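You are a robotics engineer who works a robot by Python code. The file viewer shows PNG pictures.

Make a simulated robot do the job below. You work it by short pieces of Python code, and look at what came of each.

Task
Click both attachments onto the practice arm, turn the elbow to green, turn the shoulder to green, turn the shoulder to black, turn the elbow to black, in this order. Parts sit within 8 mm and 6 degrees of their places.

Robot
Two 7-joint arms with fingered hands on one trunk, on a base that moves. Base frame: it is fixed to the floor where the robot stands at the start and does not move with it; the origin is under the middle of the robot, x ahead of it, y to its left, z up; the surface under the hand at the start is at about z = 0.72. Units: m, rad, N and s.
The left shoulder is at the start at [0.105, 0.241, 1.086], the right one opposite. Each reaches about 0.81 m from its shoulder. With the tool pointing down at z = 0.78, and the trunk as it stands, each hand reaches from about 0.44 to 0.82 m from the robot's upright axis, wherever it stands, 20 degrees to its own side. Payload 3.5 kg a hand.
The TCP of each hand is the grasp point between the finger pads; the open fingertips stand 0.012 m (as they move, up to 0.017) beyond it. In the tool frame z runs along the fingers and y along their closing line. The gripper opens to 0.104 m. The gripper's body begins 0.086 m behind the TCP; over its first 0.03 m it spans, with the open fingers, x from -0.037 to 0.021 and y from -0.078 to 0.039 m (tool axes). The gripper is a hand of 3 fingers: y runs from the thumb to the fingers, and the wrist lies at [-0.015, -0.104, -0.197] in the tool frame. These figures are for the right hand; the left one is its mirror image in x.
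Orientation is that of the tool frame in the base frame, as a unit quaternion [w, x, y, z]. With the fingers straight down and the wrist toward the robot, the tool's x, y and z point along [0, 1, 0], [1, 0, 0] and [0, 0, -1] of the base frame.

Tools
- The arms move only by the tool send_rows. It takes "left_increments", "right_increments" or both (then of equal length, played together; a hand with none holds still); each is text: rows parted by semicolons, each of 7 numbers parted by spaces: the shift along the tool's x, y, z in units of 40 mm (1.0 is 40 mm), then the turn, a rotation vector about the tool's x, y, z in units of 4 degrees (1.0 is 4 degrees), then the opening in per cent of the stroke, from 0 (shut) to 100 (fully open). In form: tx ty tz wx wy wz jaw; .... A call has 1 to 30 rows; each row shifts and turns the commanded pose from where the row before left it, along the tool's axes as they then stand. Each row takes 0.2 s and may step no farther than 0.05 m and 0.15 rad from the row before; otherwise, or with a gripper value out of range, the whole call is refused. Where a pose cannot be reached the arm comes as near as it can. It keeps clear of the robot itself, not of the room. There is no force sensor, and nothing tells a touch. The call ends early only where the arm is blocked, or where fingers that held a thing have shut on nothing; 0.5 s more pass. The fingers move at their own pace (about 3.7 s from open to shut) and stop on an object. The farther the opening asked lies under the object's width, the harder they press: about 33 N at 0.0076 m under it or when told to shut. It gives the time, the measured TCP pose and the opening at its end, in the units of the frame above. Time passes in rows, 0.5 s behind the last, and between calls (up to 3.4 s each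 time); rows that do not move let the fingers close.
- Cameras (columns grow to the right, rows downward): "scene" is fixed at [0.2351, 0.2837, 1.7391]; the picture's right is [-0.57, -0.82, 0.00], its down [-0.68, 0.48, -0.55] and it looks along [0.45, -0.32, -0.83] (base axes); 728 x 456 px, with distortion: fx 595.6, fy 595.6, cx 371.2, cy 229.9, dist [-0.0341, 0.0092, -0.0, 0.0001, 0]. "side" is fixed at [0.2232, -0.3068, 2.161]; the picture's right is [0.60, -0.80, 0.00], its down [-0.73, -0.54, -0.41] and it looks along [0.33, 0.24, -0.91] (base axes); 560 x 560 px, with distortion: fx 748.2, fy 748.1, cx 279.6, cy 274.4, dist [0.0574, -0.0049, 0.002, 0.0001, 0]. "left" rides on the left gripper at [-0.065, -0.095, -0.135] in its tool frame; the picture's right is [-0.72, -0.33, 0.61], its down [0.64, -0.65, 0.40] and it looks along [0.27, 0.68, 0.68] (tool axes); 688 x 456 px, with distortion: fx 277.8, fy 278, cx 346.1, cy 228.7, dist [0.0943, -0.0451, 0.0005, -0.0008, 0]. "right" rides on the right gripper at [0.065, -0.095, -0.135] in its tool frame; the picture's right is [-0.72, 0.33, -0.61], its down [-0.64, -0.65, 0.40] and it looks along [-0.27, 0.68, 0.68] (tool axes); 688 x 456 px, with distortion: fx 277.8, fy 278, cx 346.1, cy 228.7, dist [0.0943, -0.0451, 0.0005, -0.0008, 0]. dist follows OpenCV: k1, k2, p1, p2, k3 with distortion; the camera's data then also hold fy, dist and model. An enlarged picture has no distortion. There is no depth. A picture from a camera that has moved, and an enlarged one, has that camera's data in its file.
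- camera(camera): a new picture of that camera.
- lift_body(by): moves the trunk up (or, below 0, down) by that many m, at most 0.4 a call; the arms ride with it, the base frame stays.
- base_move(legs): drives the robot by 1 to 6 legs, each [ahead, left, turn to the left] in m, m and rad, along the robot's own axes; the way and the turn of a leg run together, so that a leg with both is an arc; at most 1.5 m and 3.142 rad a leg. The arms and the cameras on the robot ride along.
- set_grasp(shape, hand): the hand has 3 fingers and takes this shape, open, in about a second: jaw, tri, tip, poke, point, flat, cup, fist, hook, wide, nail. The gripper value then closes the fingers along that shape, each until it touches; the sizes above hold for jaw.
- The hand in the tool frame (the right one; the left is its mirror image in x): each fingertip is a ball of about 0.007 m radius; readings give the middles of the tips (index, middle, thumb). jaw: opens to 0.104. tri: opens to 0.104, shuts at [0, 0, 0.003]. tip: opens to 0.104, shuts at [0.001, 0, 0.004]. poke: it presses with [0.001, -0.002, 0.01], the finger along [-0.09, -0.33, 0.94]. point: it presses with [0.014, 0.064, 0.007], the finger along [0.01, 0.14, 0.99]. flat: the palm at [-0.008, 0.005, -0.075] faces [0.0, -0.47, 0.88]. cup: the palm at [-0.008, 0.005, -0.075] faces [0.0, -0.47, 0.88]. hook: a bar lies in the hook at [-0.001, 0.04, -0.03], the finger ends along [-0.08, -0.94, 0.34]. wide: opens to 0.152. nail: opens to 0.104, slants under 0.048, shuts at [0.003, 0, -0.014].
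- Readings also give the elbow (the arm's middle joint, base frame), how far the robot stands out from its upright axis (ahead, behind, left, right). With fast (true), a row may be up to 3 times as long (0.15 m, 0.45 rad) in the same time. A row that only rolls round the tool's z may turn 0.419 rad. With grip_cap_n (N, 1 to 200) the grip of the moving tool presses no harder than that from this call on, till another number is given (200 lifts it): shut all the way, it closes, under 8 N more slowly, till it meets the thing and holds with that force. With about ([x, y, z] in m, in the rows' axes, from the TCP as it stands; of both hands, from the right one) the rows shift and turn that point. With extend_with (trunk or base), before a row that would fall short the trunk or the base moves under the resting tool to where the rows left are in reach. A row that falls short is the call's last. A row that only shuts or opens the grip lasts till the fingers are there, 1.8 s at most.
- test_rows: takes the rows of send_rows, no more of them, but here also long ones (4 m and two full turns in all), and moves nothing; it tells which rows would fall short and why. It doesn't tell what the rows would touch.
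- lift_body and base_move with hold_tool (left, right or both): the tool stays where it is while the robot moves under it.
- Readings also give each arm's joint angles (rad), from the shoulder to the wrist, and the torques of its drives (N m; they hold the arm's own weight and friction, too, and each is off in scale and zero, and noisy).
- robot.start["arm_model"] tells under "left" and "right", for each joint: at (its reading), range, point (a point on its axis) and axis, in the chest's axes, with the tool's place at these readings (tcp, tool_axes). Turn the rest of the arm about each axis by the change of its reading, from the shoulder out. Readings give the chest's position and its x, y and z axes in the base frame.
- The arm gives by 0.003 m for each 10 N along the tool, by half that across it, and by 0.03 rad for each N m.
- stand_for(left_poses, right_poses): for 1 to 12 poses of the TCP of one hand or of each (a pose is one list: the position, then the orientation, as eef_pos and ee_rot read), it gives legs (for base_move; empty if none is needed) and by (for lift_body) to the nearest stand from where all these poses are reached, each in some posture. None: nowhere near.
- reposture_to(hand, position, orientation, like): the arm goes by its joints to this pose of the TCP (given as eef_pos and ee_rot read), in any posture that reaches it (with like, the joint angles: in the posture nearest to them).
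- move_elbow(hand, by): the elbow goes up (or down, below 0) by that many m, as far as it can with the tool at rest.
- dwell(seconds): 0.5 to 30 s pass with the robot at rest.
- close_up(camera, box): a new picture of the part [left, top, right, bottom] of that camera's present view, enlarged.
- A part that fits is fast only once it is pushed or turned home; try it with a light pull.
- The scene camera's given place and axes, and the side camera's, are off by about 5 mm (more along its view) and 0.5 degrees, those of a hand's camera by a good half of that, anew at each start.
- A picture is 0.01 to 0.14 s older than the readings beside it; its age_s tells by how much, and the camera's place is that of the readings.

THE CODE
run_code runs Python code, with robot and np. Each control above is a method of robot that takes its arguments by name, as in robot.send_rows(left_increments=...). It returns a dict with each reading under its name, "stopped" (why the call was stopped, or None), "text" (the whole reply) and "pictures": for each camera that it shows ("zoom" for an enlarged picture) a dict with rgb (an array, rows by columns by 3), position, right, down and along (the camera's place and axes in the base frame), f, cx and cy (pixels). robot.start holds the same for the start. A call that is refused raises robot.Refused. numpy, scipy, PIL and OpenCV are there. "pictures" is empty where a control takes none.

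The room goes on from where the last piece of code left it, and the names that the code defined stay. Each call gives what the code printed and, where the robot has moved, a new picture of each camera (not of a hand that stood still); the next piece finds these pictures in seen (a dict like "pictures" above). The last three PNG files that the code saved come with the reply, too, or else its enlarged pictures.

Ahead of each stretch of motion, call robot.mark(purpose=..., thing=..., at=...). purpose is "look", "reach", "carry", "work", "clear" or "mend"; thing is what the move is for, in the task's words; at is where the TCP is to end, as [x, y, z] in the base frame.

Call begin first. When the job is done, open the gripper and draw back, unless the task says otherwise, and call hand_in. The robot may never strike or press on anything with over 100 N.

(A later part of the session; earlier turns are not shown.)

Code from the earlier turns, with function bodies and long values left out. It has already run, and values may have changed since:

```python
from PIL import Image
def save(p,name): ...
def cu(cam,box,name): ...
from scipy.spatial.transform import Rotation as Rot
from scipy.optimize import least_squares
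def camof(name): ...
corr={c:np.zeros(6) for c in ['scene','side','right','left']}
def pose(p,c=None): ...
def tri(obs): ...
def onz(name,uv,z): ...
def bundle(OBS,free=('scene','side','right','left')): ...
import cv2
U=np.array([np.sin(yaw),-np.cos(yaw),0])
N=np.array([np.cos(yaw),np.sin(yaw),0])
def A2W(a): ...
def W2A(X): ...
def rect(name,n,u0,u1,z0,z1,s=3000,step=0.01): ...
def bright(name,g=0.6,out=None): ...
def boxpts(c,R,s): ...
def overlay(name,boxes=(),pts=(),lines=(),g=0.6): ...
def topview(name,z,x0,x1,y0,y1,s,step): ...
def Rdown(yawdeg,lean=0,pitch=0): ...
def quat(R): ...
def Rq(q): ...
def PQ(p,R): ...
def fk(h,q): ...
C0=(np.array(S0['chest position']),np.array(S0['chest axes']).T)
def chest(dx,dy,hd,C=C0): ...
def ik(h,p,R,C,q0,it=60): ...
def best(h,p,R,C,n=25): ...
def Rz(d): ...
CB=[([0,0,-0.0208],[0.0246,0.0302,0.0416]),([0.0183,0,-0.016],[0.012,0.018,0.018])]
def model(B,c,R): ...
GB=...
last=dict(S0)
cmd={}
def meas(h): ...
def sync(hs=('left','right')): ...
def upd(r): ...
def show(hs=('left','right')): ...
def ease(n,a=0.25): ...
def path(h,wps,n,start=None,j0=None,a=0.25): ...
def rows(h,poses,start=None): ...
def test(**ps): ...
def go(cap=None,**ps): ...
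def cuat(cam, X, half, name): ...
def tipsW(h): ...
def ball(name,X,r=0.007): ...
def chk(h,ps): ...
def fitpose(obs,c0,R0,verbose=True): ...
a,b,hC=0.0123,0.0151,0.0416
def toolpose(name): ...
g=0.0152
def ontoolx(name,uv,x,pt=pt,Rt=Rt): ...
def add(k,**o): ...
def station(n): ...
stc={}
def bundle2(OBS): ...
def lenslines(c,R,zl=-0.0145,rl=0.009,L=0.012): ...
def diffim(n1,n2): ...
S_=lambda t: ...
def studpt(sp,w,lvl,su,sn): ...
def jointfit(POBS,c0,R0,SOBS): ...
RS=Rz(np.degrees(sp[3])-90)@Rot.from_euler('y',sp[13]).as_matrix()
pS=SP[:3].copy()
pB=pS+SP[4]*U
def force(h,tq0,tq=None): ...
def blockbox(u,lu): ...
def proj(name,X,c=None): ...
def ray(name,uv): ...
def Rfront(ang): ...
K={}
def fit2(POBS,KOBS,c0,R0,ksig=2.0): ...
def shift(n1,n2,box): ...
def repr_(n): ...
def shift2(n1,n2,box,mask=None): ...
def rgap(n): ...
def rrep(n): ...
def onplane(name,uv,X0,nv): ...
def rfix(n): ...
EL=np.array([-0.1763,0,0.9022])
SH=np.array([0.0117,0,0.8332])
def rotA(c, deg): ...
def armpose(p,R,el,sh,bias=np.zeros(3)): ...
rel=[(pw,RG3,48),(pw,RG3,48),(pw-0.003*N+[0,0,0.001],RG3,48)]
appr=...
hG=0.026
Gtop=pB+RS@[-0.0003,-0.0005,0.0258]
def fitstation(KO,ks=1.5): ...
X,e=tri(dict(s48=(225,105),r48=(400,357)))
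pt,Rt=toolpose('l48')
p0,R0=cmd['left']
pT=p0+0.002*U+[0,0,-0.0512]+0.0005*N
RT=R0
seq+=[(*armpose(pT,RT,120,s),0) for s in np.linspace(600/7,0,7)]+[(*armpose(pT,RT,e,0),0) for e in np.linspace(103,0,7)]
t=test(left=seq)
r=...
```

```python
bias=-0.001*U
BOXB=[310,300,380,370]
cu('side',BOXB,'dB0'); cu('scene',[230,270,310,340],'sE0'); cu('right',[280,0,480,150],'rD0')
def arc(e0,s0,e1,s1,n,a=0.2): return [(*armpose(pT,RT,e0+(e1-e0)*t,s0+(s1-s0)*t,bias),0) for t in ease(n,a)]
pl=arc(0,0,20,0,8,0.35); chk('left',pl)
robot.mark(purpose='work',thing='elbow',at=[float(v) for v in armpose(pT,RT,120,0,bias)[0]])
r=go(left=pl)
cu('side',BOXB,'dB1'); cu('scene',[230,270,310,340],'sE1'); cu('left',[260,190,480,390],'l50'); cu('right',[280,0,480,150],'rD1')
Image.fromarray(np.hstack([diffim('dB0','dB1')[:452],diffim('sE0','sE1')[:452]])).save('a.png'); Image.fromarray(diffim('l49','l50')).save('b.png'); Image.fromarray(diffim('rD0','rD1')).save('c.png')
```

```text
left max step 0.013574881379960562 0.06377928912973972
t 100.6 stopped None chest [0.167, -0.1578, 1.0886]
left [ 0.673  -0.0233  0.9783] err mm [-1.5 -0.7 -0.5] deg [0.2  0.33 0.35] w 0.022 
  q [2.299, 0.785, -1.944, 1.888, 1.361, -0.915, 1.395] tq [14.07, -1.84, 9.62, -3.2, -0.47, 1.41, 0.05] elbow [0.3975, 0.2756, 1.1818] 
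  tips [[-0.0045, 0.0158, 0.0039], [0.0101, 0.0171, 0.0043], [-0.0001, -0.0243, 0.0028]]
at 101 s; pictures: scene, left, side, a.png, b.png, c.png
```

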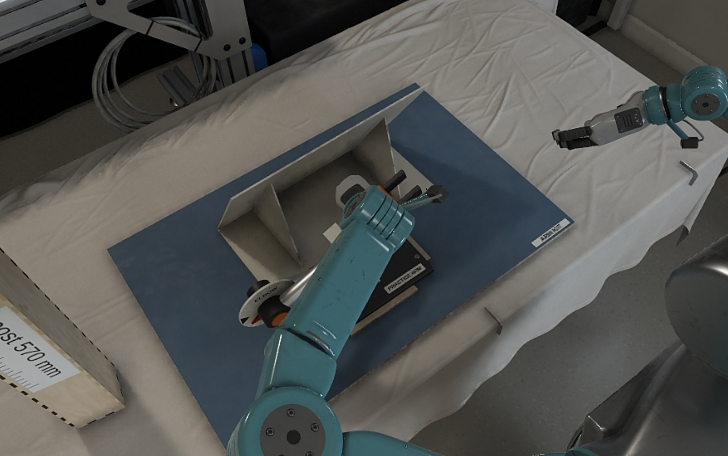

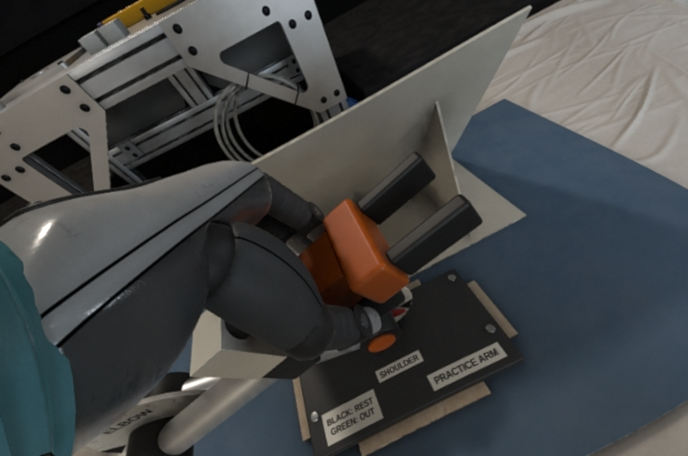

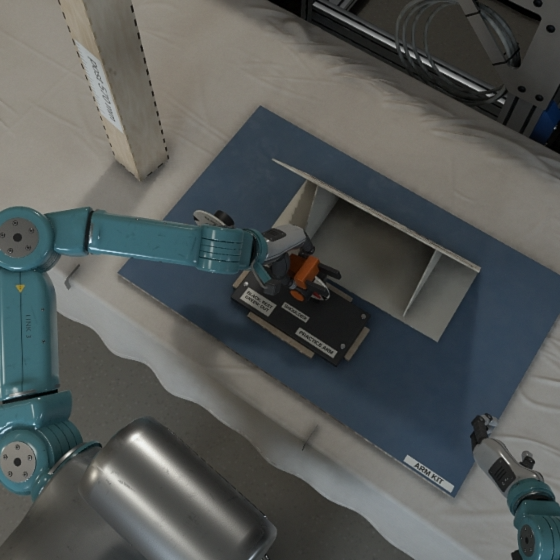

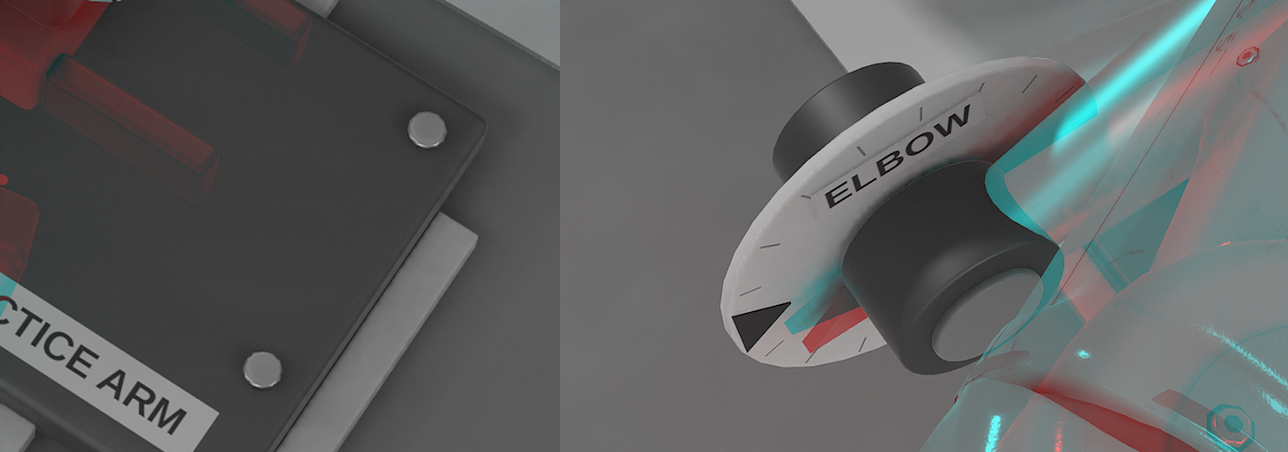

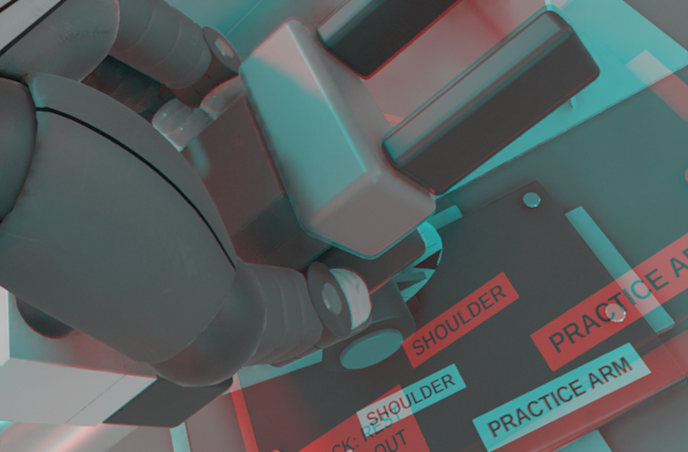

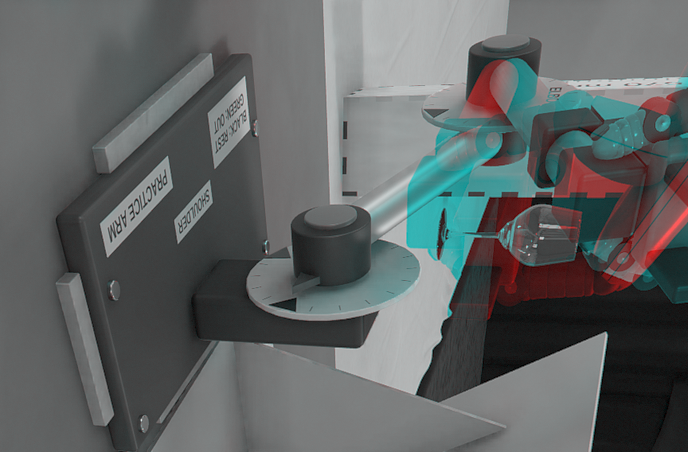

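```python
pl=arc(20,0,120.3,0,26); chk('left',pl)
t=test(left=pl)
if t['text'].startswith('every'):
    r=go(left=pl)
    cu('side',BOXB,'dB2'); cu('left',[260,190,480,390],'l51'); cu('right',[280,0,480,150],'rD2'); cuat('right',A2W(EL),22,'rE2')
    Image.fromarray(np.hstack([diffim('dB0','dB2')[:452],diffim('rD0','rD2')[:452]])).save('a.png'); Image.fromarray(diffim('l49','l51')).save('b.png'); bright('rE2',0.55,'c')
```

```text
left max step 0.01748491658544587 0.08215922304107476
every row is in reach
left fingertips at the last pose, as now bent (base frame): [[0.678, 0.287, 1.091], [0.679, 0.28, 1.078], [0.638, 0.284, 1.086]]
t 106.1 stopped None chest [0.1663, -0.1592, 1.0888]
left [0.6632 0.287  1.0842] err mm [0.2 0.3 0.3] deg [-0.34  0.2   0.04] w 0.0215 
  q [0.752, 0.944, -0.037, 1.086, 2.773, -1.147, 0.351] tq [12.16, 11.41, 7.43, 2.69, 2.02, 0.41, 0.1] elbow [0.2994, 0.3256, 0.944] 
  tips [[-0.0053, 0.0164, 0.0045], [0.0124, 0.0167, 0.0042], [0.0005, -0.024, 0.0031]]
at 106 s; pictures: scene, left, side, a.png, b.png, c.png
```

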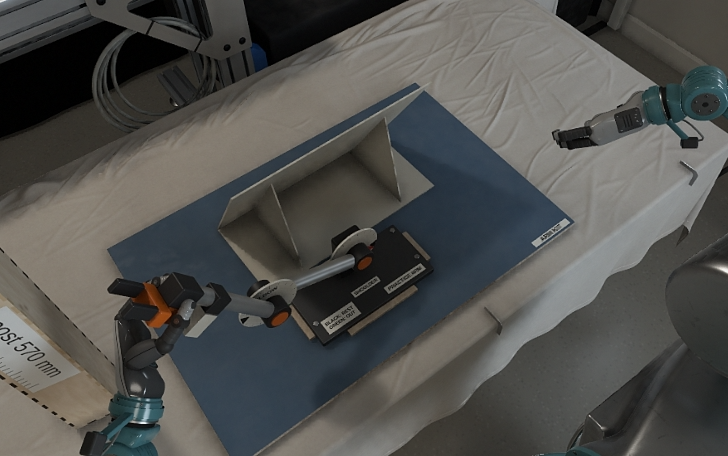

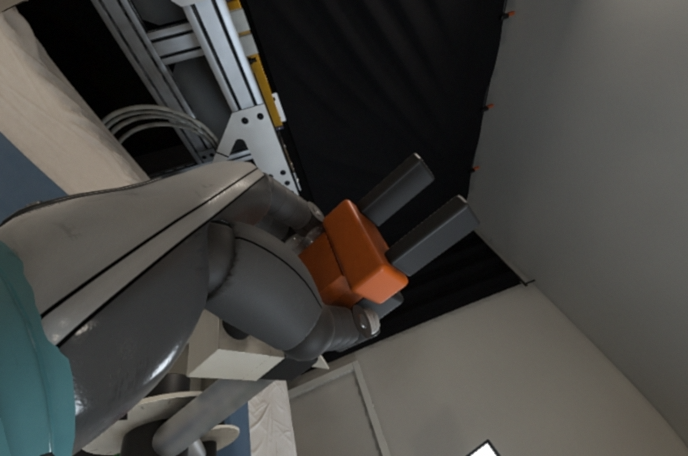

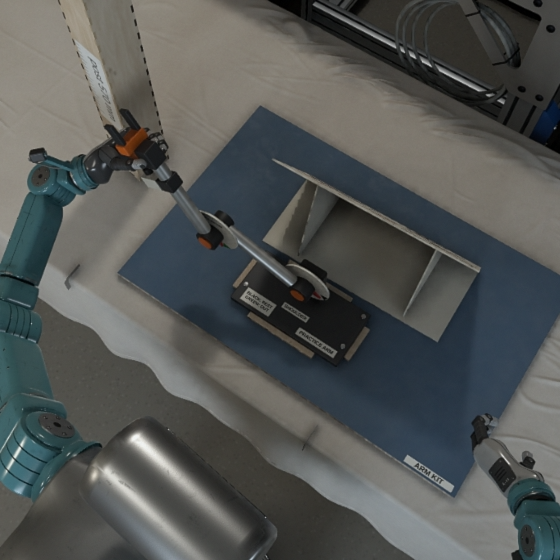

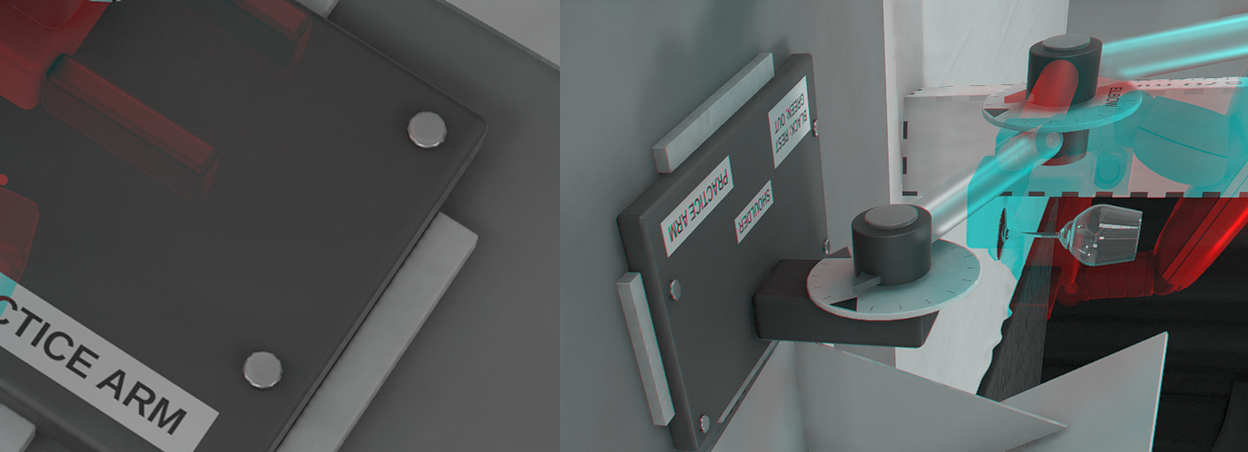

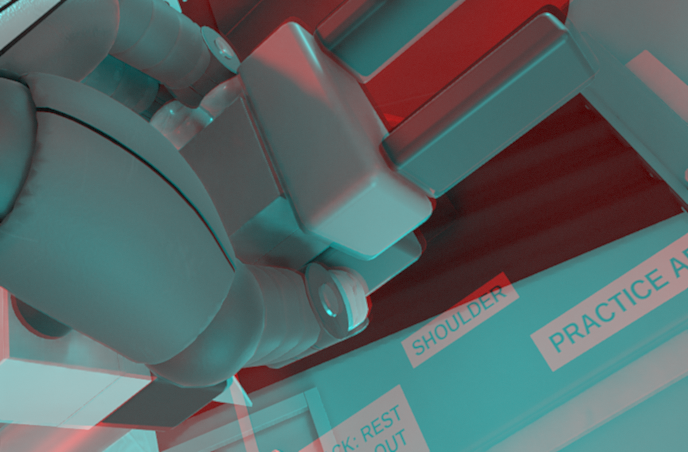

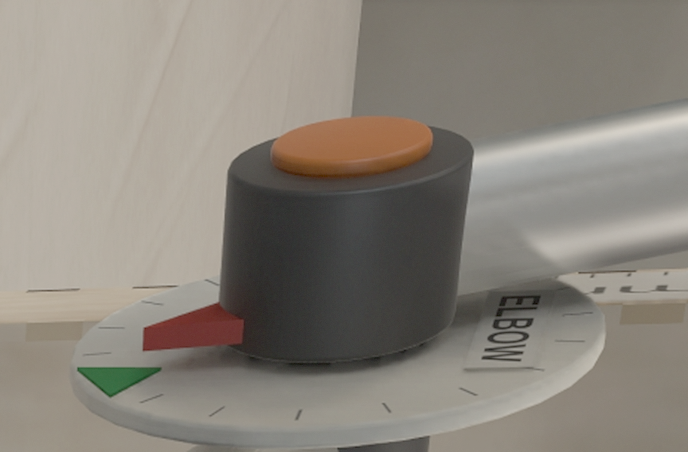

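```python
def dialpt(c,n_,r_,deg): return A2W([c[0]+r_*np.cos(np.radians(deg)),n_,c[2]+r_*np.sin(np.radians(deg))])
fitstation([('rE2',A2W([-0.1763,-0.0156,0.9018]),(352,143)),('rE2',dialpt(EL,0.0163,0.036,300),(161,368))])
im=overlay('rE2',pts=[dialpt(EL,0.0097,0.0395,d_) for d_ in(290,300,310)]+[dialpt(EL,0.0163,0.047,d_) for d_ in(260,280,300,320,340,0,20)])
Image.fromarray(im).save('a.png')
def armmodel(el,sh):
    out=[]
    for B in model(GB[:1],Gtop,RS)+model(CB[:1],pS+[0,0,hC],RS): out.append(np.array([armpose(X,RS,el,sh)[0] for X in B]))
    return out
Xc=armpose(pS+0.035*U+[0,0,0.01],RS,120,0)[0]
cuat('scene',Xc,50,'s52'); cuat('side',Xc,50,'d52')
Image.fromarray(np.hstack([overlay(n,armmodel(120,0))[:452] for n in['s52','d52']])).save('b.png')
```

```text
right [ 0.0002 -0.0005 -0.0003  0.0001  0.001  -0.0014] [-0.9 -0.7  0.9  0.7]
at 106 s; pictures: s52.png, d52.png, b.png
```

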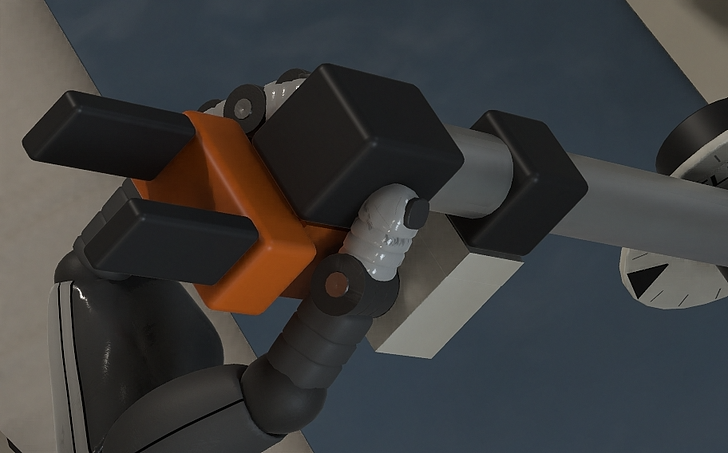

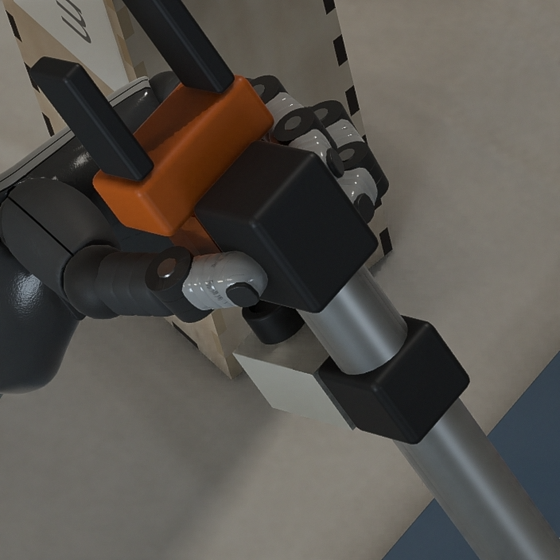

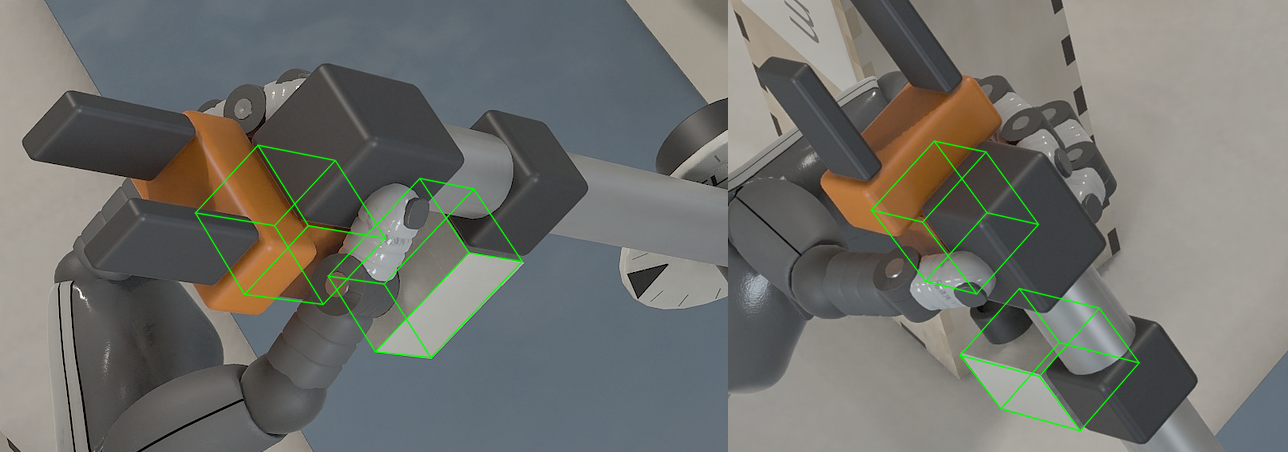

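View /workdir/runs/start0/a.png

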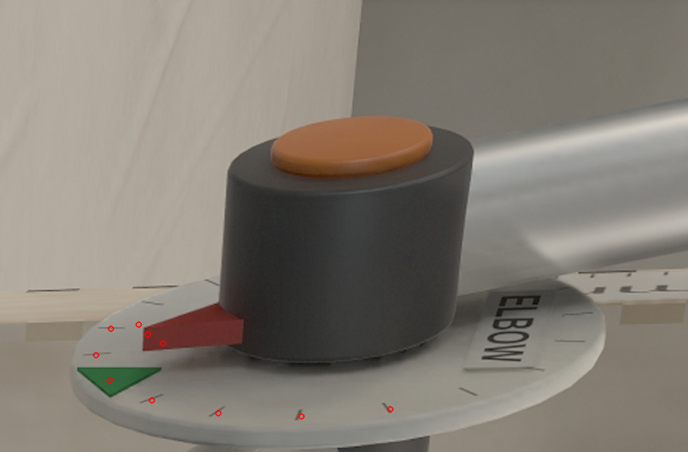

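```python
upd(robot.dwell(seconds=1.0))
pl=arc(120.3,0,120.3,15,9,0.35); chk('left',pl)
robot.mark(purpose='work',thing='shoulder',at=[float(v) for v in armpose(pT,RT,120,100,bias)[0]])
r=go(left=pl)
cu('side',BOXB,'dB3'); cu('left',[260,190,480,390],'l53'); cu('right',[280,0,480,150],'rD3')
def circ(c,n_,r_): return np.array([dialpt(c,n_,r_,d_) for d_ in range(0,361,10)])
def lines_(el,sh):
    Rs,ts=rotA(A2W(SH),-sh); return [circ(EL,-0.0156,0.0155)@Rs.T+ts,circ(EL,0.0163,0.052)@Rs.T+ts,circ(SH,0.0183,0.0155)]
def look(el,sh,tag):
    Xc=armpose(pS-0.05*U,RS,el,sh)[0]; cuat('scene',Xc,70,'s'+tag); cuat('side',Xc,85,'d'+tag)
    Image.fromarray(np.hstack([cv2.resize(overlay('s'+tag,armmodel(el,sh),lines=lines_(el,sh)),(900,560)),overlay('d'+tag,armmodel(el,sh),lines=lines_(el,sh))])).save('c.png')
Image.fromarray(np.hstack([diffim('dB0','dB3')[:452],diffim('rD0','rD3')[:452]])).save('a.png'); Image.fromarray(diffim('l51','l53')).save('b.png'); look(120,15,'53')
```

```text
left max step 0.0165854927355204 0.04251952608649315
t 109.2 stopped None chest [0.1658, -0.1571, 1.0888]
left [0.6655 0.213  1.1542] err mm [-0.3  1.4  1.5] deg [0.05 0.12 0.06] w 0.0219 
  q [0.867, 0.953, 0.03, 1.4, 2.328, -1.018, 0.677] tq [13.81, 9.95, 8.0, 3.26, 1.87, 2.03, 0.27] elbow [0.3137, 0.3282, 0.9583] 
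  tips [[-0.0043, 0.0163, 0.0047], [0.0124, 0.0167, 0.0042], [0.0009, -0.0238, 0.0028]]
at 109 s; pictures: scene, left, side, s53.png, d53.png, c.png
```

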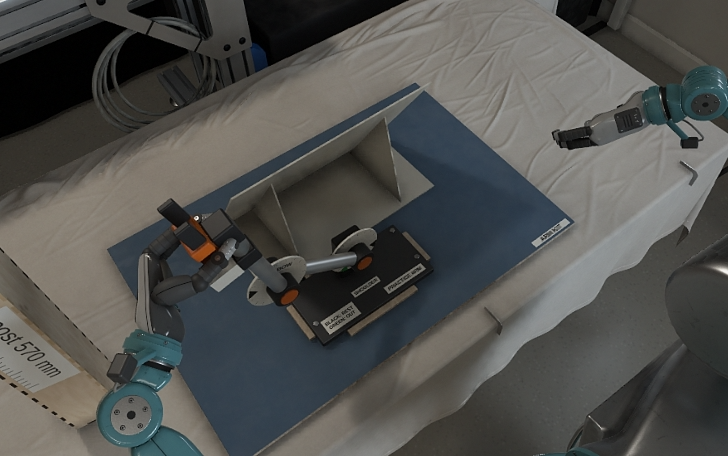

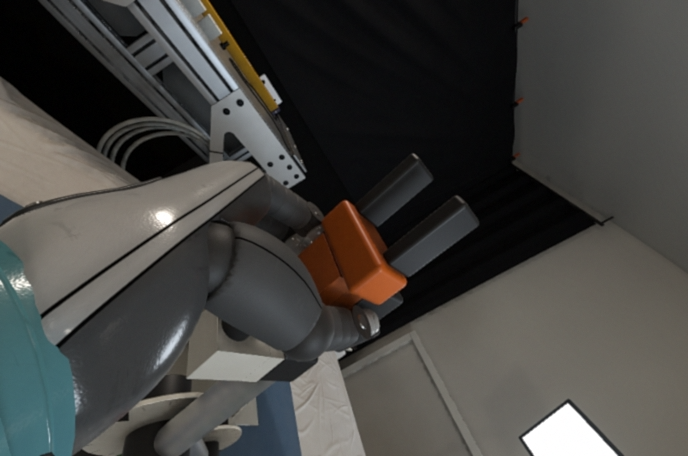

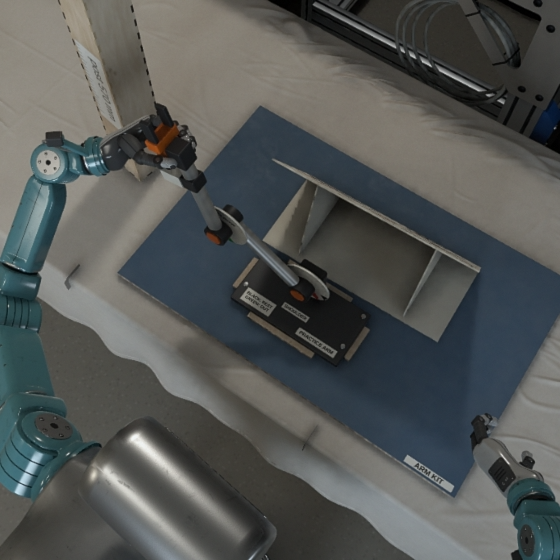

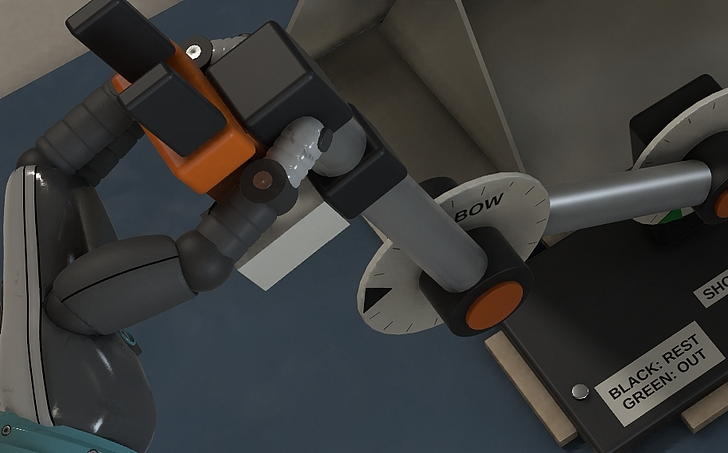

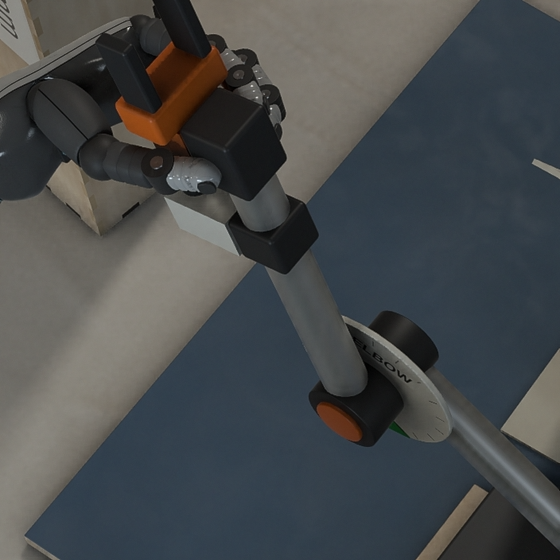

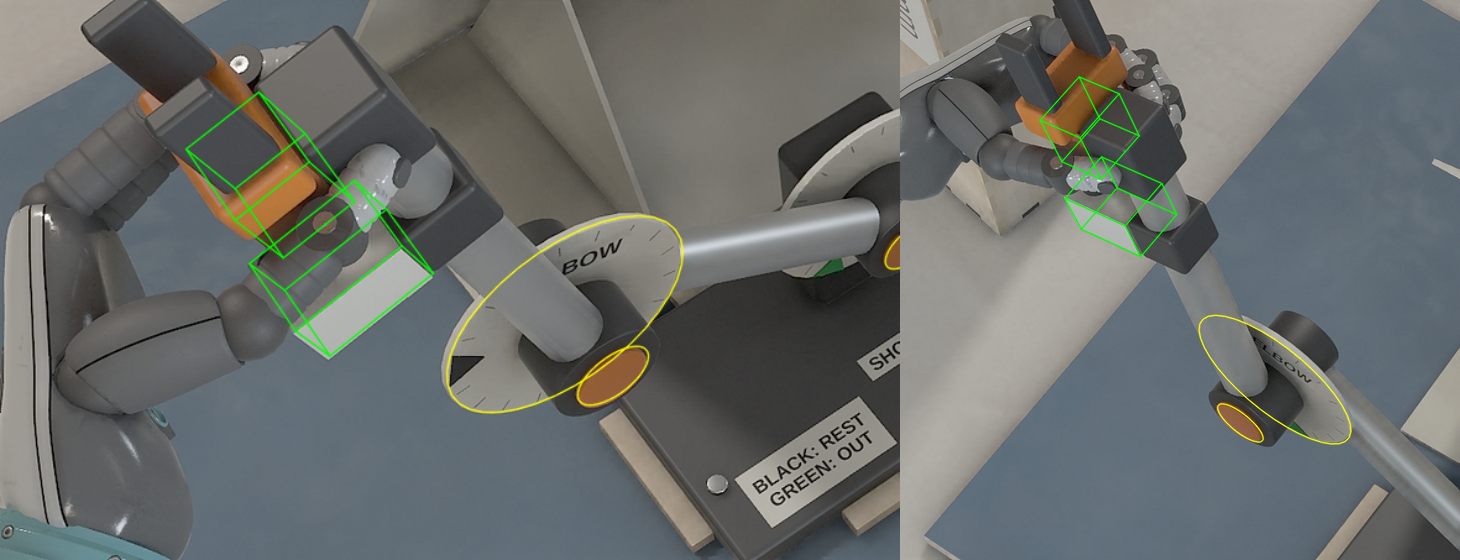

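```python
print('base shift px',shift2('dB0','dB3',(380,90,480,170)))
pl=arc(120.3,15,120.2,100,30,0.18); chk('left',pl)
t=test(left=pl)
if t['text'].startswith('every'):
    r=go(left=pl)
    cu('side',BOXB,'dB4'); cu('left',[260,190,480,390],'l54'); cuat('right',A2W(SH+[0,0.05,0]),34,'rS4'); cuat('scene',A2W(SH+[0,0.04,0]),32,'sS4')
    print('base shift px',shift2('dB0','dB4',(230,330,300,400)))
    look(120,100,'54'); bright('rS4',0.55,'a'); bright('sS4',0.55,'b'); Image.open('c.png').save('d.png')
```

```text
base shift px [ 0.0711 -0.1118]
left max step 0.023041949424473615 0.0591122197500079
every row is in reach
left fingertips at the last pose, as now bent (base frame): [[0.701, -0.315, 1.082], [0.701, -0.299, 1.076], [0.66, -0.31, 1.081]]
t 115.6 stopped None chest [0.1658, -0.1572, 1.0896]
left [ 0.685  -0.3093  1.0873] err mm [-0.3  1.4  3.7] deg [ 0.08 -0.09 -0.16] w 0.0219 
  q [2.168, -0.136, -1.428, 1.037, 1.297, -1.33, 1.388] tq [17.85, 1.26, 7.87, -1.7, -0.9, 2.7, 0.45] elbow [0.462, 0.0103, 1.19] 
  tips [[-0.0043, 0.0163, 0.0047], [0.0124, 0.0167, 0.0042], [0.0011, -0.0252, 0.0032]]
base shift px [ 0.548  -0.1893]
at 116 s; pictures: scene, left, side, a.png, b.png, d.png
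```

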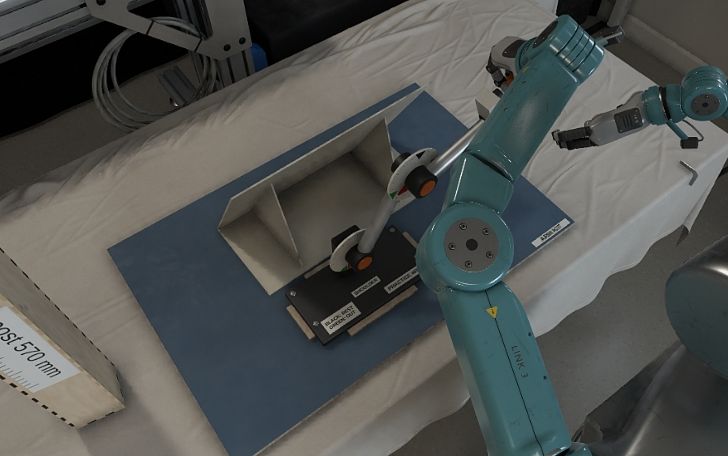

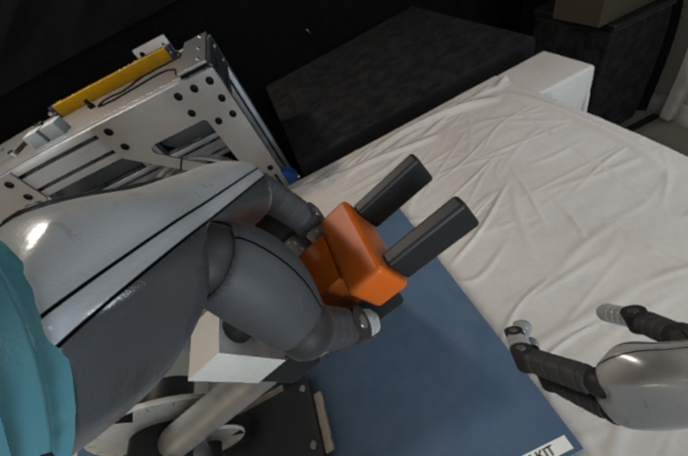

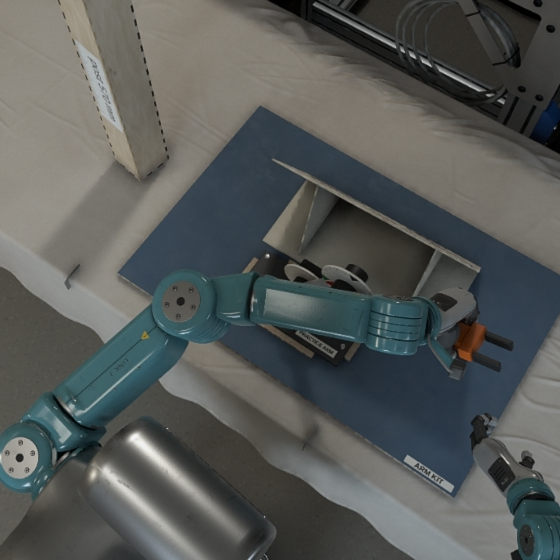

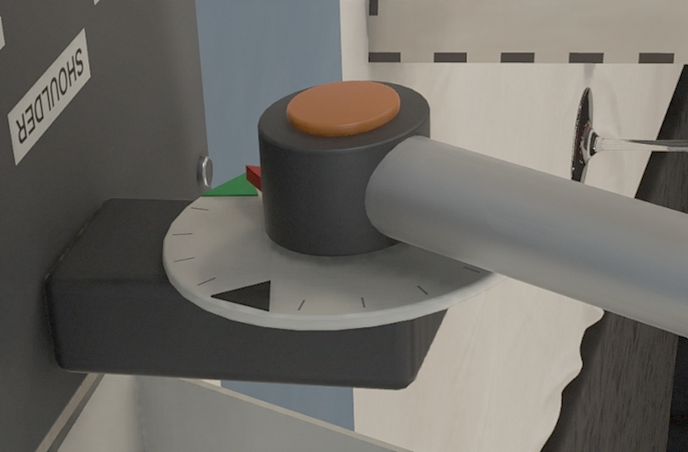

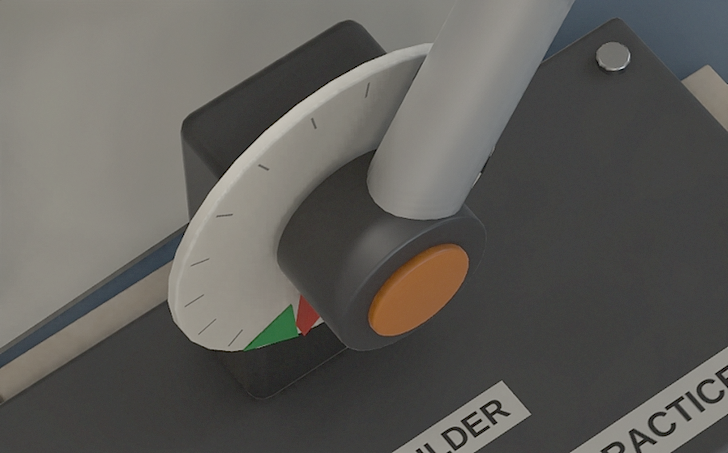

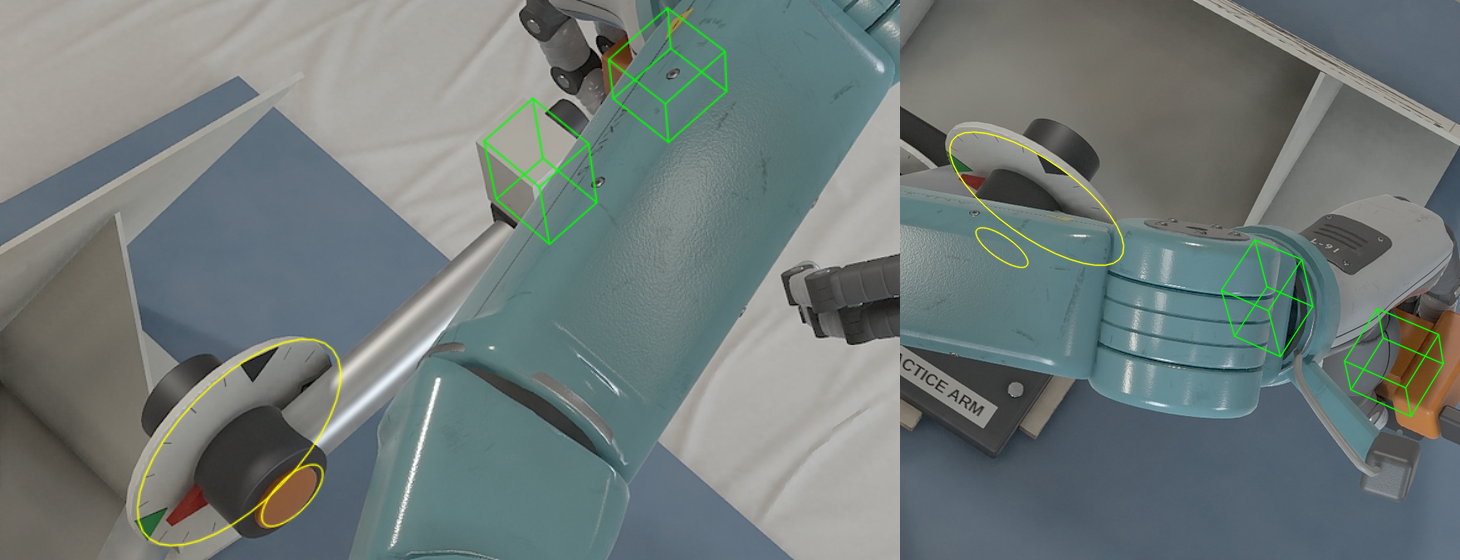

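```python
def ang(X,c): A_=W2A(X)-c; return np.degrees(np.arctan2(A_[2],A_[0]))%360,np.hypot(A_[0],A_[2])
gb=[onplane('sS4',uv,A2W([0,0.0497,0]),N) for uv in[(243,350),(300,334),(292,304)]]
print('green base',ang((gb[0]+gb[1])/2,SH),'tip',ang(gb[2],SH),'pointer',ang(onplane('sS4',(303,334),A2W([0,0.0435,0]),N),SH))
ua=ang(onplane('s54',(289*728/900,495*453/560),A2W([0,-0.0156,0]),N),SH); print('upper arm',ua,'turned',159.85-ua[0])
if abs(159.85-ua[0]-100)<2:
    upd(robot.dwell(seconds=1.0))
    pl=arc(120.2,100,120.2,-0.3,30,0.17); chk('left',pl)
    t=test(left=pl)
    if t['text'].startswith('every'):
        robot.mark(purpose='work',thing='shoulder',at=[float(v) for v in pl[-1][0]])
        r=go(left=pl)
        cu('side',BOXB,'dB5'); cu('left',[260,190,480,390],'l55'); cuat('right',A2W(SH+[0,0.05,0]),34,'rS5'); cu('right',[280,0,480,150],'rD5')
        print('base shift px',shift2('dB0','dB5',(230,330,300,400)))
        look(120,0,'55'); Image.fromarray(diffim('rD2','rD5')).save('a.png'); Image.fromarray(diffim('l51','l55')).save('b.png'); Image.open('c.png').save('d.png')
```

```text
green base (np.float64(239.43841140220488), np.float64(0.049775090524031826)) tip (np.float64(239.16628849292258), np.float64(0.03571049911923882)) pointer (np.float64(241.70992683324704), np.float64(0.04115825167693801))
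upper arm (np.float64(60.42506929153295), np.float64(0.20062119983701304)) turned 99.42493070846704
left max step 0.026875038988622885 0.06892737310923276
every row is in reach
left fingertips at the last pose, as now bent (base frame): [[0.676, 0.289, 1.09], [0.678, 0.28, 1.076], [0.635, 0.285, 1.085]]
t 123.1 stopped None chest [0.1658, -0.1576, 1.0896]
left [0.661  0.2916 1.0921] err mm [-2.   3.9  9.5] deg [-0.68  0.19  0.7 ] w 0.0227 
  q [0.764, 0.817, 0.202, 1.107, 2.491, -1.196, 0.511] tq [5.49, 7.34, -0.09, 4.99, -0.57, -2.09, -0.55] elbow [0.3138, 0.3032, 0.9235] 
  tips [[-0.006, 0.0176, 0.0049], [0.0111, 0.0171, 0.0043], [-0.0004, -0.0225, 0.0034]]
base shift px [ 0.6524 -0.1612]
at 123 s; pictures: scene, left, side, a.png, b.png, d.png
```

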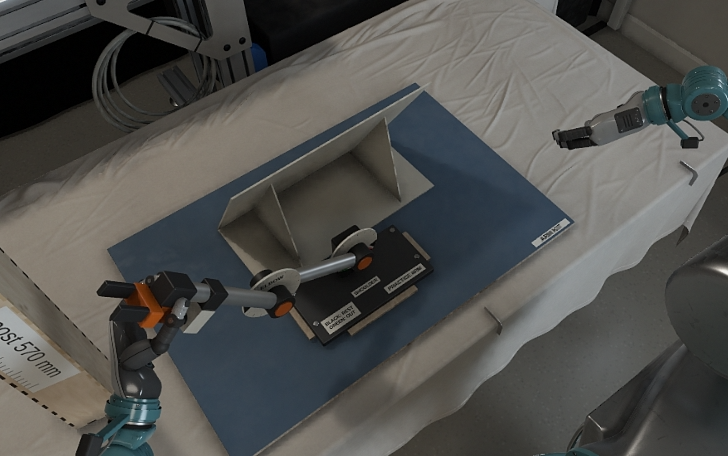

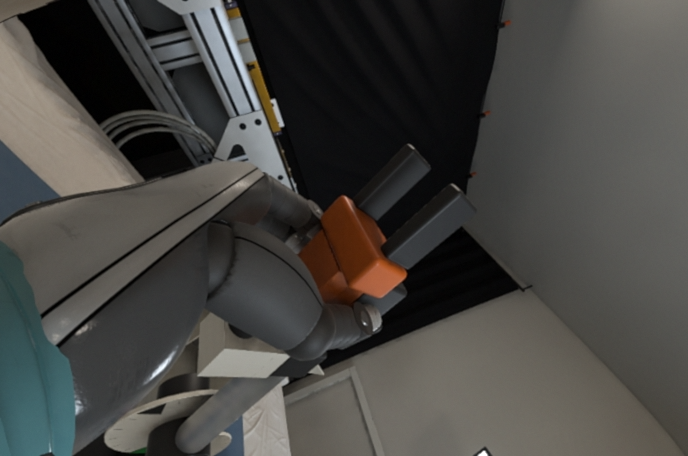

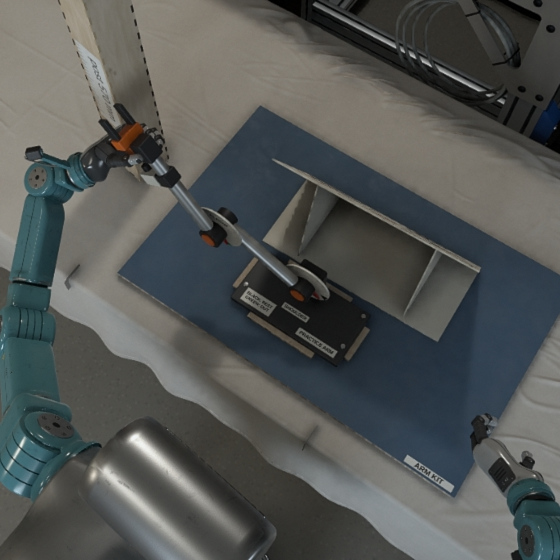

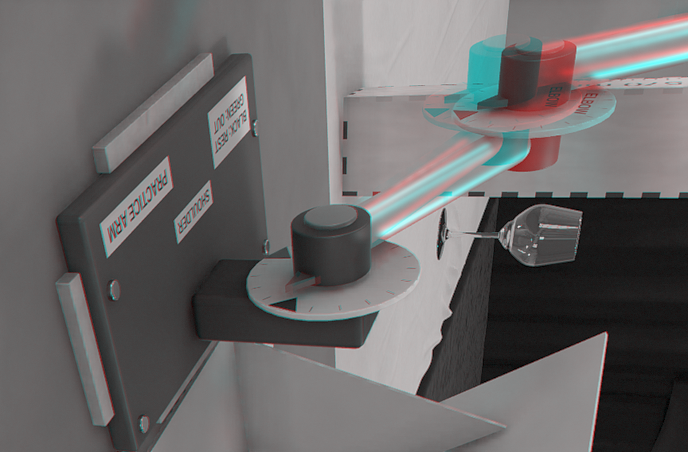

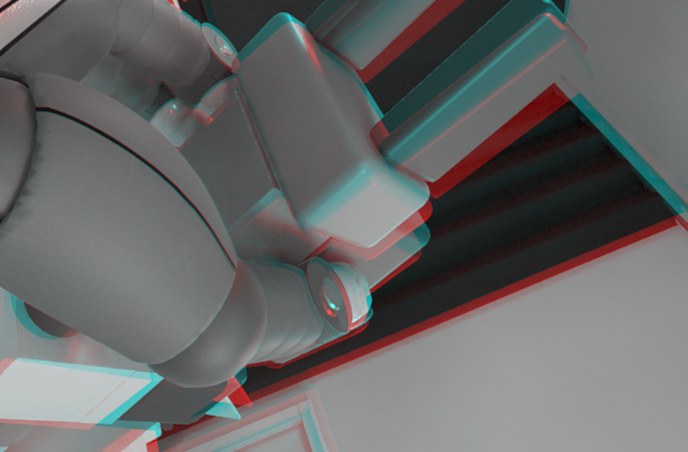

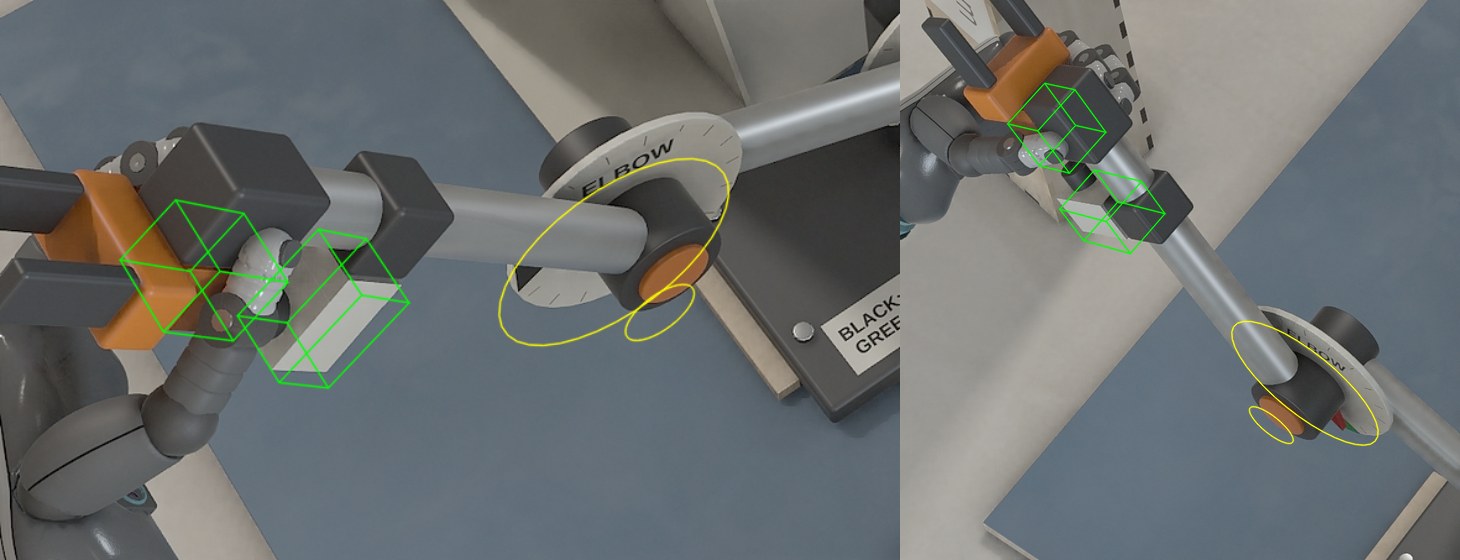

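```python
tqG=[12.16, 11.41, 7.43, 2.69, 2.02, 0.41, 0.1]
print('force',force('left',tqG))
def fitangles(ob,x0):
    s=least_squares(lambda x:np.concatenate([proj(n,armpose(X,RS,x[0]*k,x[1])[0])-uv for n,X,k,uv in ob]),x0); print('elbow, shoulder',s.x,'res',s.fun.round(1)); return s.x
k_=728/900; cap=A2W([-0.1763,-0.0156,0.9018])
fitangles([('s55',cap,0,(675*k_,273*k_)),('d55',cap,0,(381,415)),('s55',pS+RS@[-a,-b,0],1,(403*k_,283*k_)),('s55',pS+RS@[-a,-b,hC],1,(323*k_,372*k_)),('s55',pS+RS@[a,-b,hC],1,(270*k_,370*k_)),('d55',pS+RS@[a,-b,hC],1,(158,197))],[130,7])
# rough gravity model from the readings in free air
FREE=[([2.299,0.85,-1.021,1.918,1.618,-2.011,1.051],[9.19,-2.23,3.98,-2.85,-0.3,0.24,-0.04]),([1.585,0.74,-1.443,1.091,1.323,-0.836,0.187],[14.76,1.04,6.06,-0.15,0.16,0.52,-0.09]),
([1.663,0.812,-1.429,1.182,1.346,-0.927,0.197],[15.18,0.46,6.5,-0.28,0.16,0.43,-0.11]),([2.026,1.344,-1.258,2.189,1.545,-1.438,0.628],[7.66,-1.5,5.78,-2.1,-0.15,0.42,-0.03]),
([2.234,0.18,-2.096,1.134,1.74,-1.859,2.4],[15.59,0.4,3.86,-3.2,-0.4,-0.36,-0.04]),([2.36,0.728,-2.077,1.812,1.323,-1.063,1.204],[12.34,-1.44,6.02,-2.57,-0.34,0.2,0.0]),([2.349,0.529,-2.028,1.82,1.323,-1.131,1.407],[12.72,-0.75,5.81,-2.98,-0.39,0.1,-0.06])]
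gup=C0[1].T@[0,0,9.81]
def Ymat(q):
    x,Rx,pts,axs=fk('left',q); ms=[((pts[1]+pts[3])/2,3),((pts[3]+pts[5])/2,5),(pts[6],6),((pts[6]+x)/2,7)]
    return np.array([[np.cross(axs[j],p_-pts[j])@gup if j<k else 0 for p_,k in ms] for j in range(7)])
mm=np.linalg.lstsq(np.vstack([Ymat(q) for q,_ in FREE]),np.concatenate([t for _,t in FREE]),rcond=None)[0]
off=np.mean([np.array(t)-Ymat(q)@mm for q,t in FREE],0); print(mm,off,np.std([np.array(t)-Ymat(q)@mm for q,t in FREE],0))
def fabs(q,tq):
    x,Rx,pts,axs=fk('left',q); J=np.cross(axs,x-pts); d=np.array(tq)-Ymat(q)@mm-off; w=1/np.array([.5,.5,.4,.4,.2,.2,.1])
    return C0[1]@np.linalg.lstsq(J*w[:,None],d*w,rcond=None)[0]
for nm,q,tq in [('el20',[2.299,0.785,-1.944,1.888,1.361,-0.915,1.395],[14.07,-1.84,9.62,-3.2,-0.47,1.41,0.05]),('el120',[0.752,0.944,-0.037,1.086,2.773,-1.147,0.351],tqG),('sh15',[0.867,0.953,0.03,1.4,2.328,-1.018,0.677],[13.81,9.95,8.0,3.26,1.87,2.03,0.27]),
 ('sh100',[2.168,-0.136,-1.428,1.037,1.297,-1.33,1.388],[17.85,1.26,7.87,-1.7,-0.9,2.7,0.45]),('now',last['left_joint angles'],last['left_joint torques'])]: print(nm,fabs(q,tq))
test(left=arc(120.2,-0.3,119,-8,6))
bright('rS5')
```

```text
force [ -1.024  -13.4974 -10.6446]
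elbow, shoulder [132.1183   6.9603] res [-1.   0.2  0.3  1.  -3.   0.2  1.8 -1.4  0.9 -0.7 -1.5  2.1]
[2.9403 1.27   0.8961 0.4314] [ 0.031  -0.1727 -0.1084 -0.5726 -0.0164 -0.0499 -0.0719] [0.309  0.2609 0.1962 0.2141 0.0711 0.0533 0.0346]
el20 [ 1.3373 -2.201   4.8375]
el120 [-0.9437  4.1815  4.0789]
sh15 [1.9636 2.2675 8.0525]
sh100 [ 3.2993 -7.3314  7.4768]
now [-6.0353 -6.8751 -8.9807]
every row is in reach
left fingertips at the last pose, as now bent (base frame): [[0.677, 0.318, 1.052], [0.677, 0.307, 1.038], [0.636, 0.314, 1.048]]
at 123 s; pictures: scene, side, rS5.png
```

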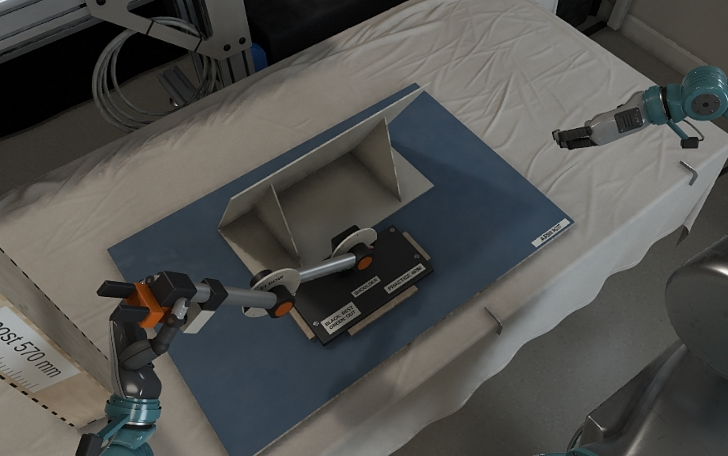

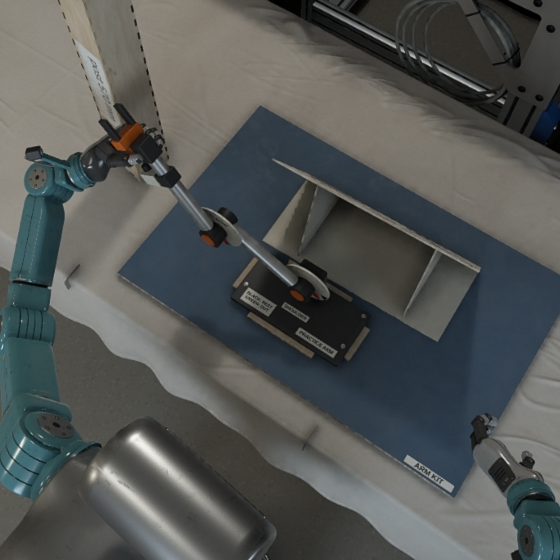

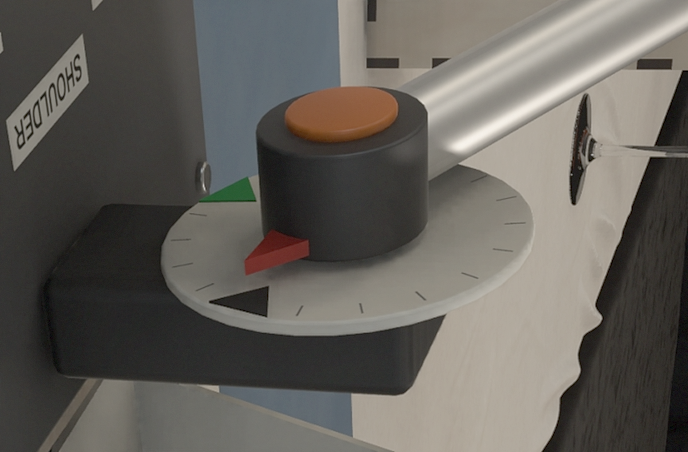

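```python
pl=arc(120.2,-0.3,119,-7.8,7,0.35); chk('left',pl)
robot.mark(purpose='work',thing='shoulder',at=[float(v) for v in pl[-1][0]])
r=go(left=pl); print(fabs(last['left_joint angles'],last['left_joint torques']))
cu('side',BOXB,'dB6'); cu('left',[260,190,480,390],'l56'); cu('right',[280,0,480,150],'rD6')
print('base shift px',shift2('dB0','dB6',(230,330,300,400)))
look(132,0,'56'); Image.fromarray(diffim('rD2','rD6')).save('a.png'); Image.fromarray(diffim('l55','l56')).save('b.png'); Image.open('c.png').save('d.png')
```

```text
left max step 0.009764062244783163 0.022960431332341838
t 124.7 stopped None chest [0.1654, -0.1574, 1.0898]
left [0.6602 0.3212 1.0536] err mm [-1.8  7.1  9.5] deg [-0.5   0.09  0.66] w 0.023 
  q [0.812, 0.723, 0.307, 0.892, 2.435, -1.354, 0.468] tq [5.34, 4.78, -2.1, 5.11, -1.16, -2.28, -0.67] elbow [0.3275, 0.2883, 0.9111] 
  tips [[-0.006, 0.0176, 0.0049], [0.0111, 0.0171, 0.0043], [-0.0004, -0.0225, 0.0034]]
[ -4.3442 -10.5458  -9.4242]
base shift px [ 0.8751 -0.1128]
at 125 s; pictures: scene, left, side, a.png, b.png, d.png
```

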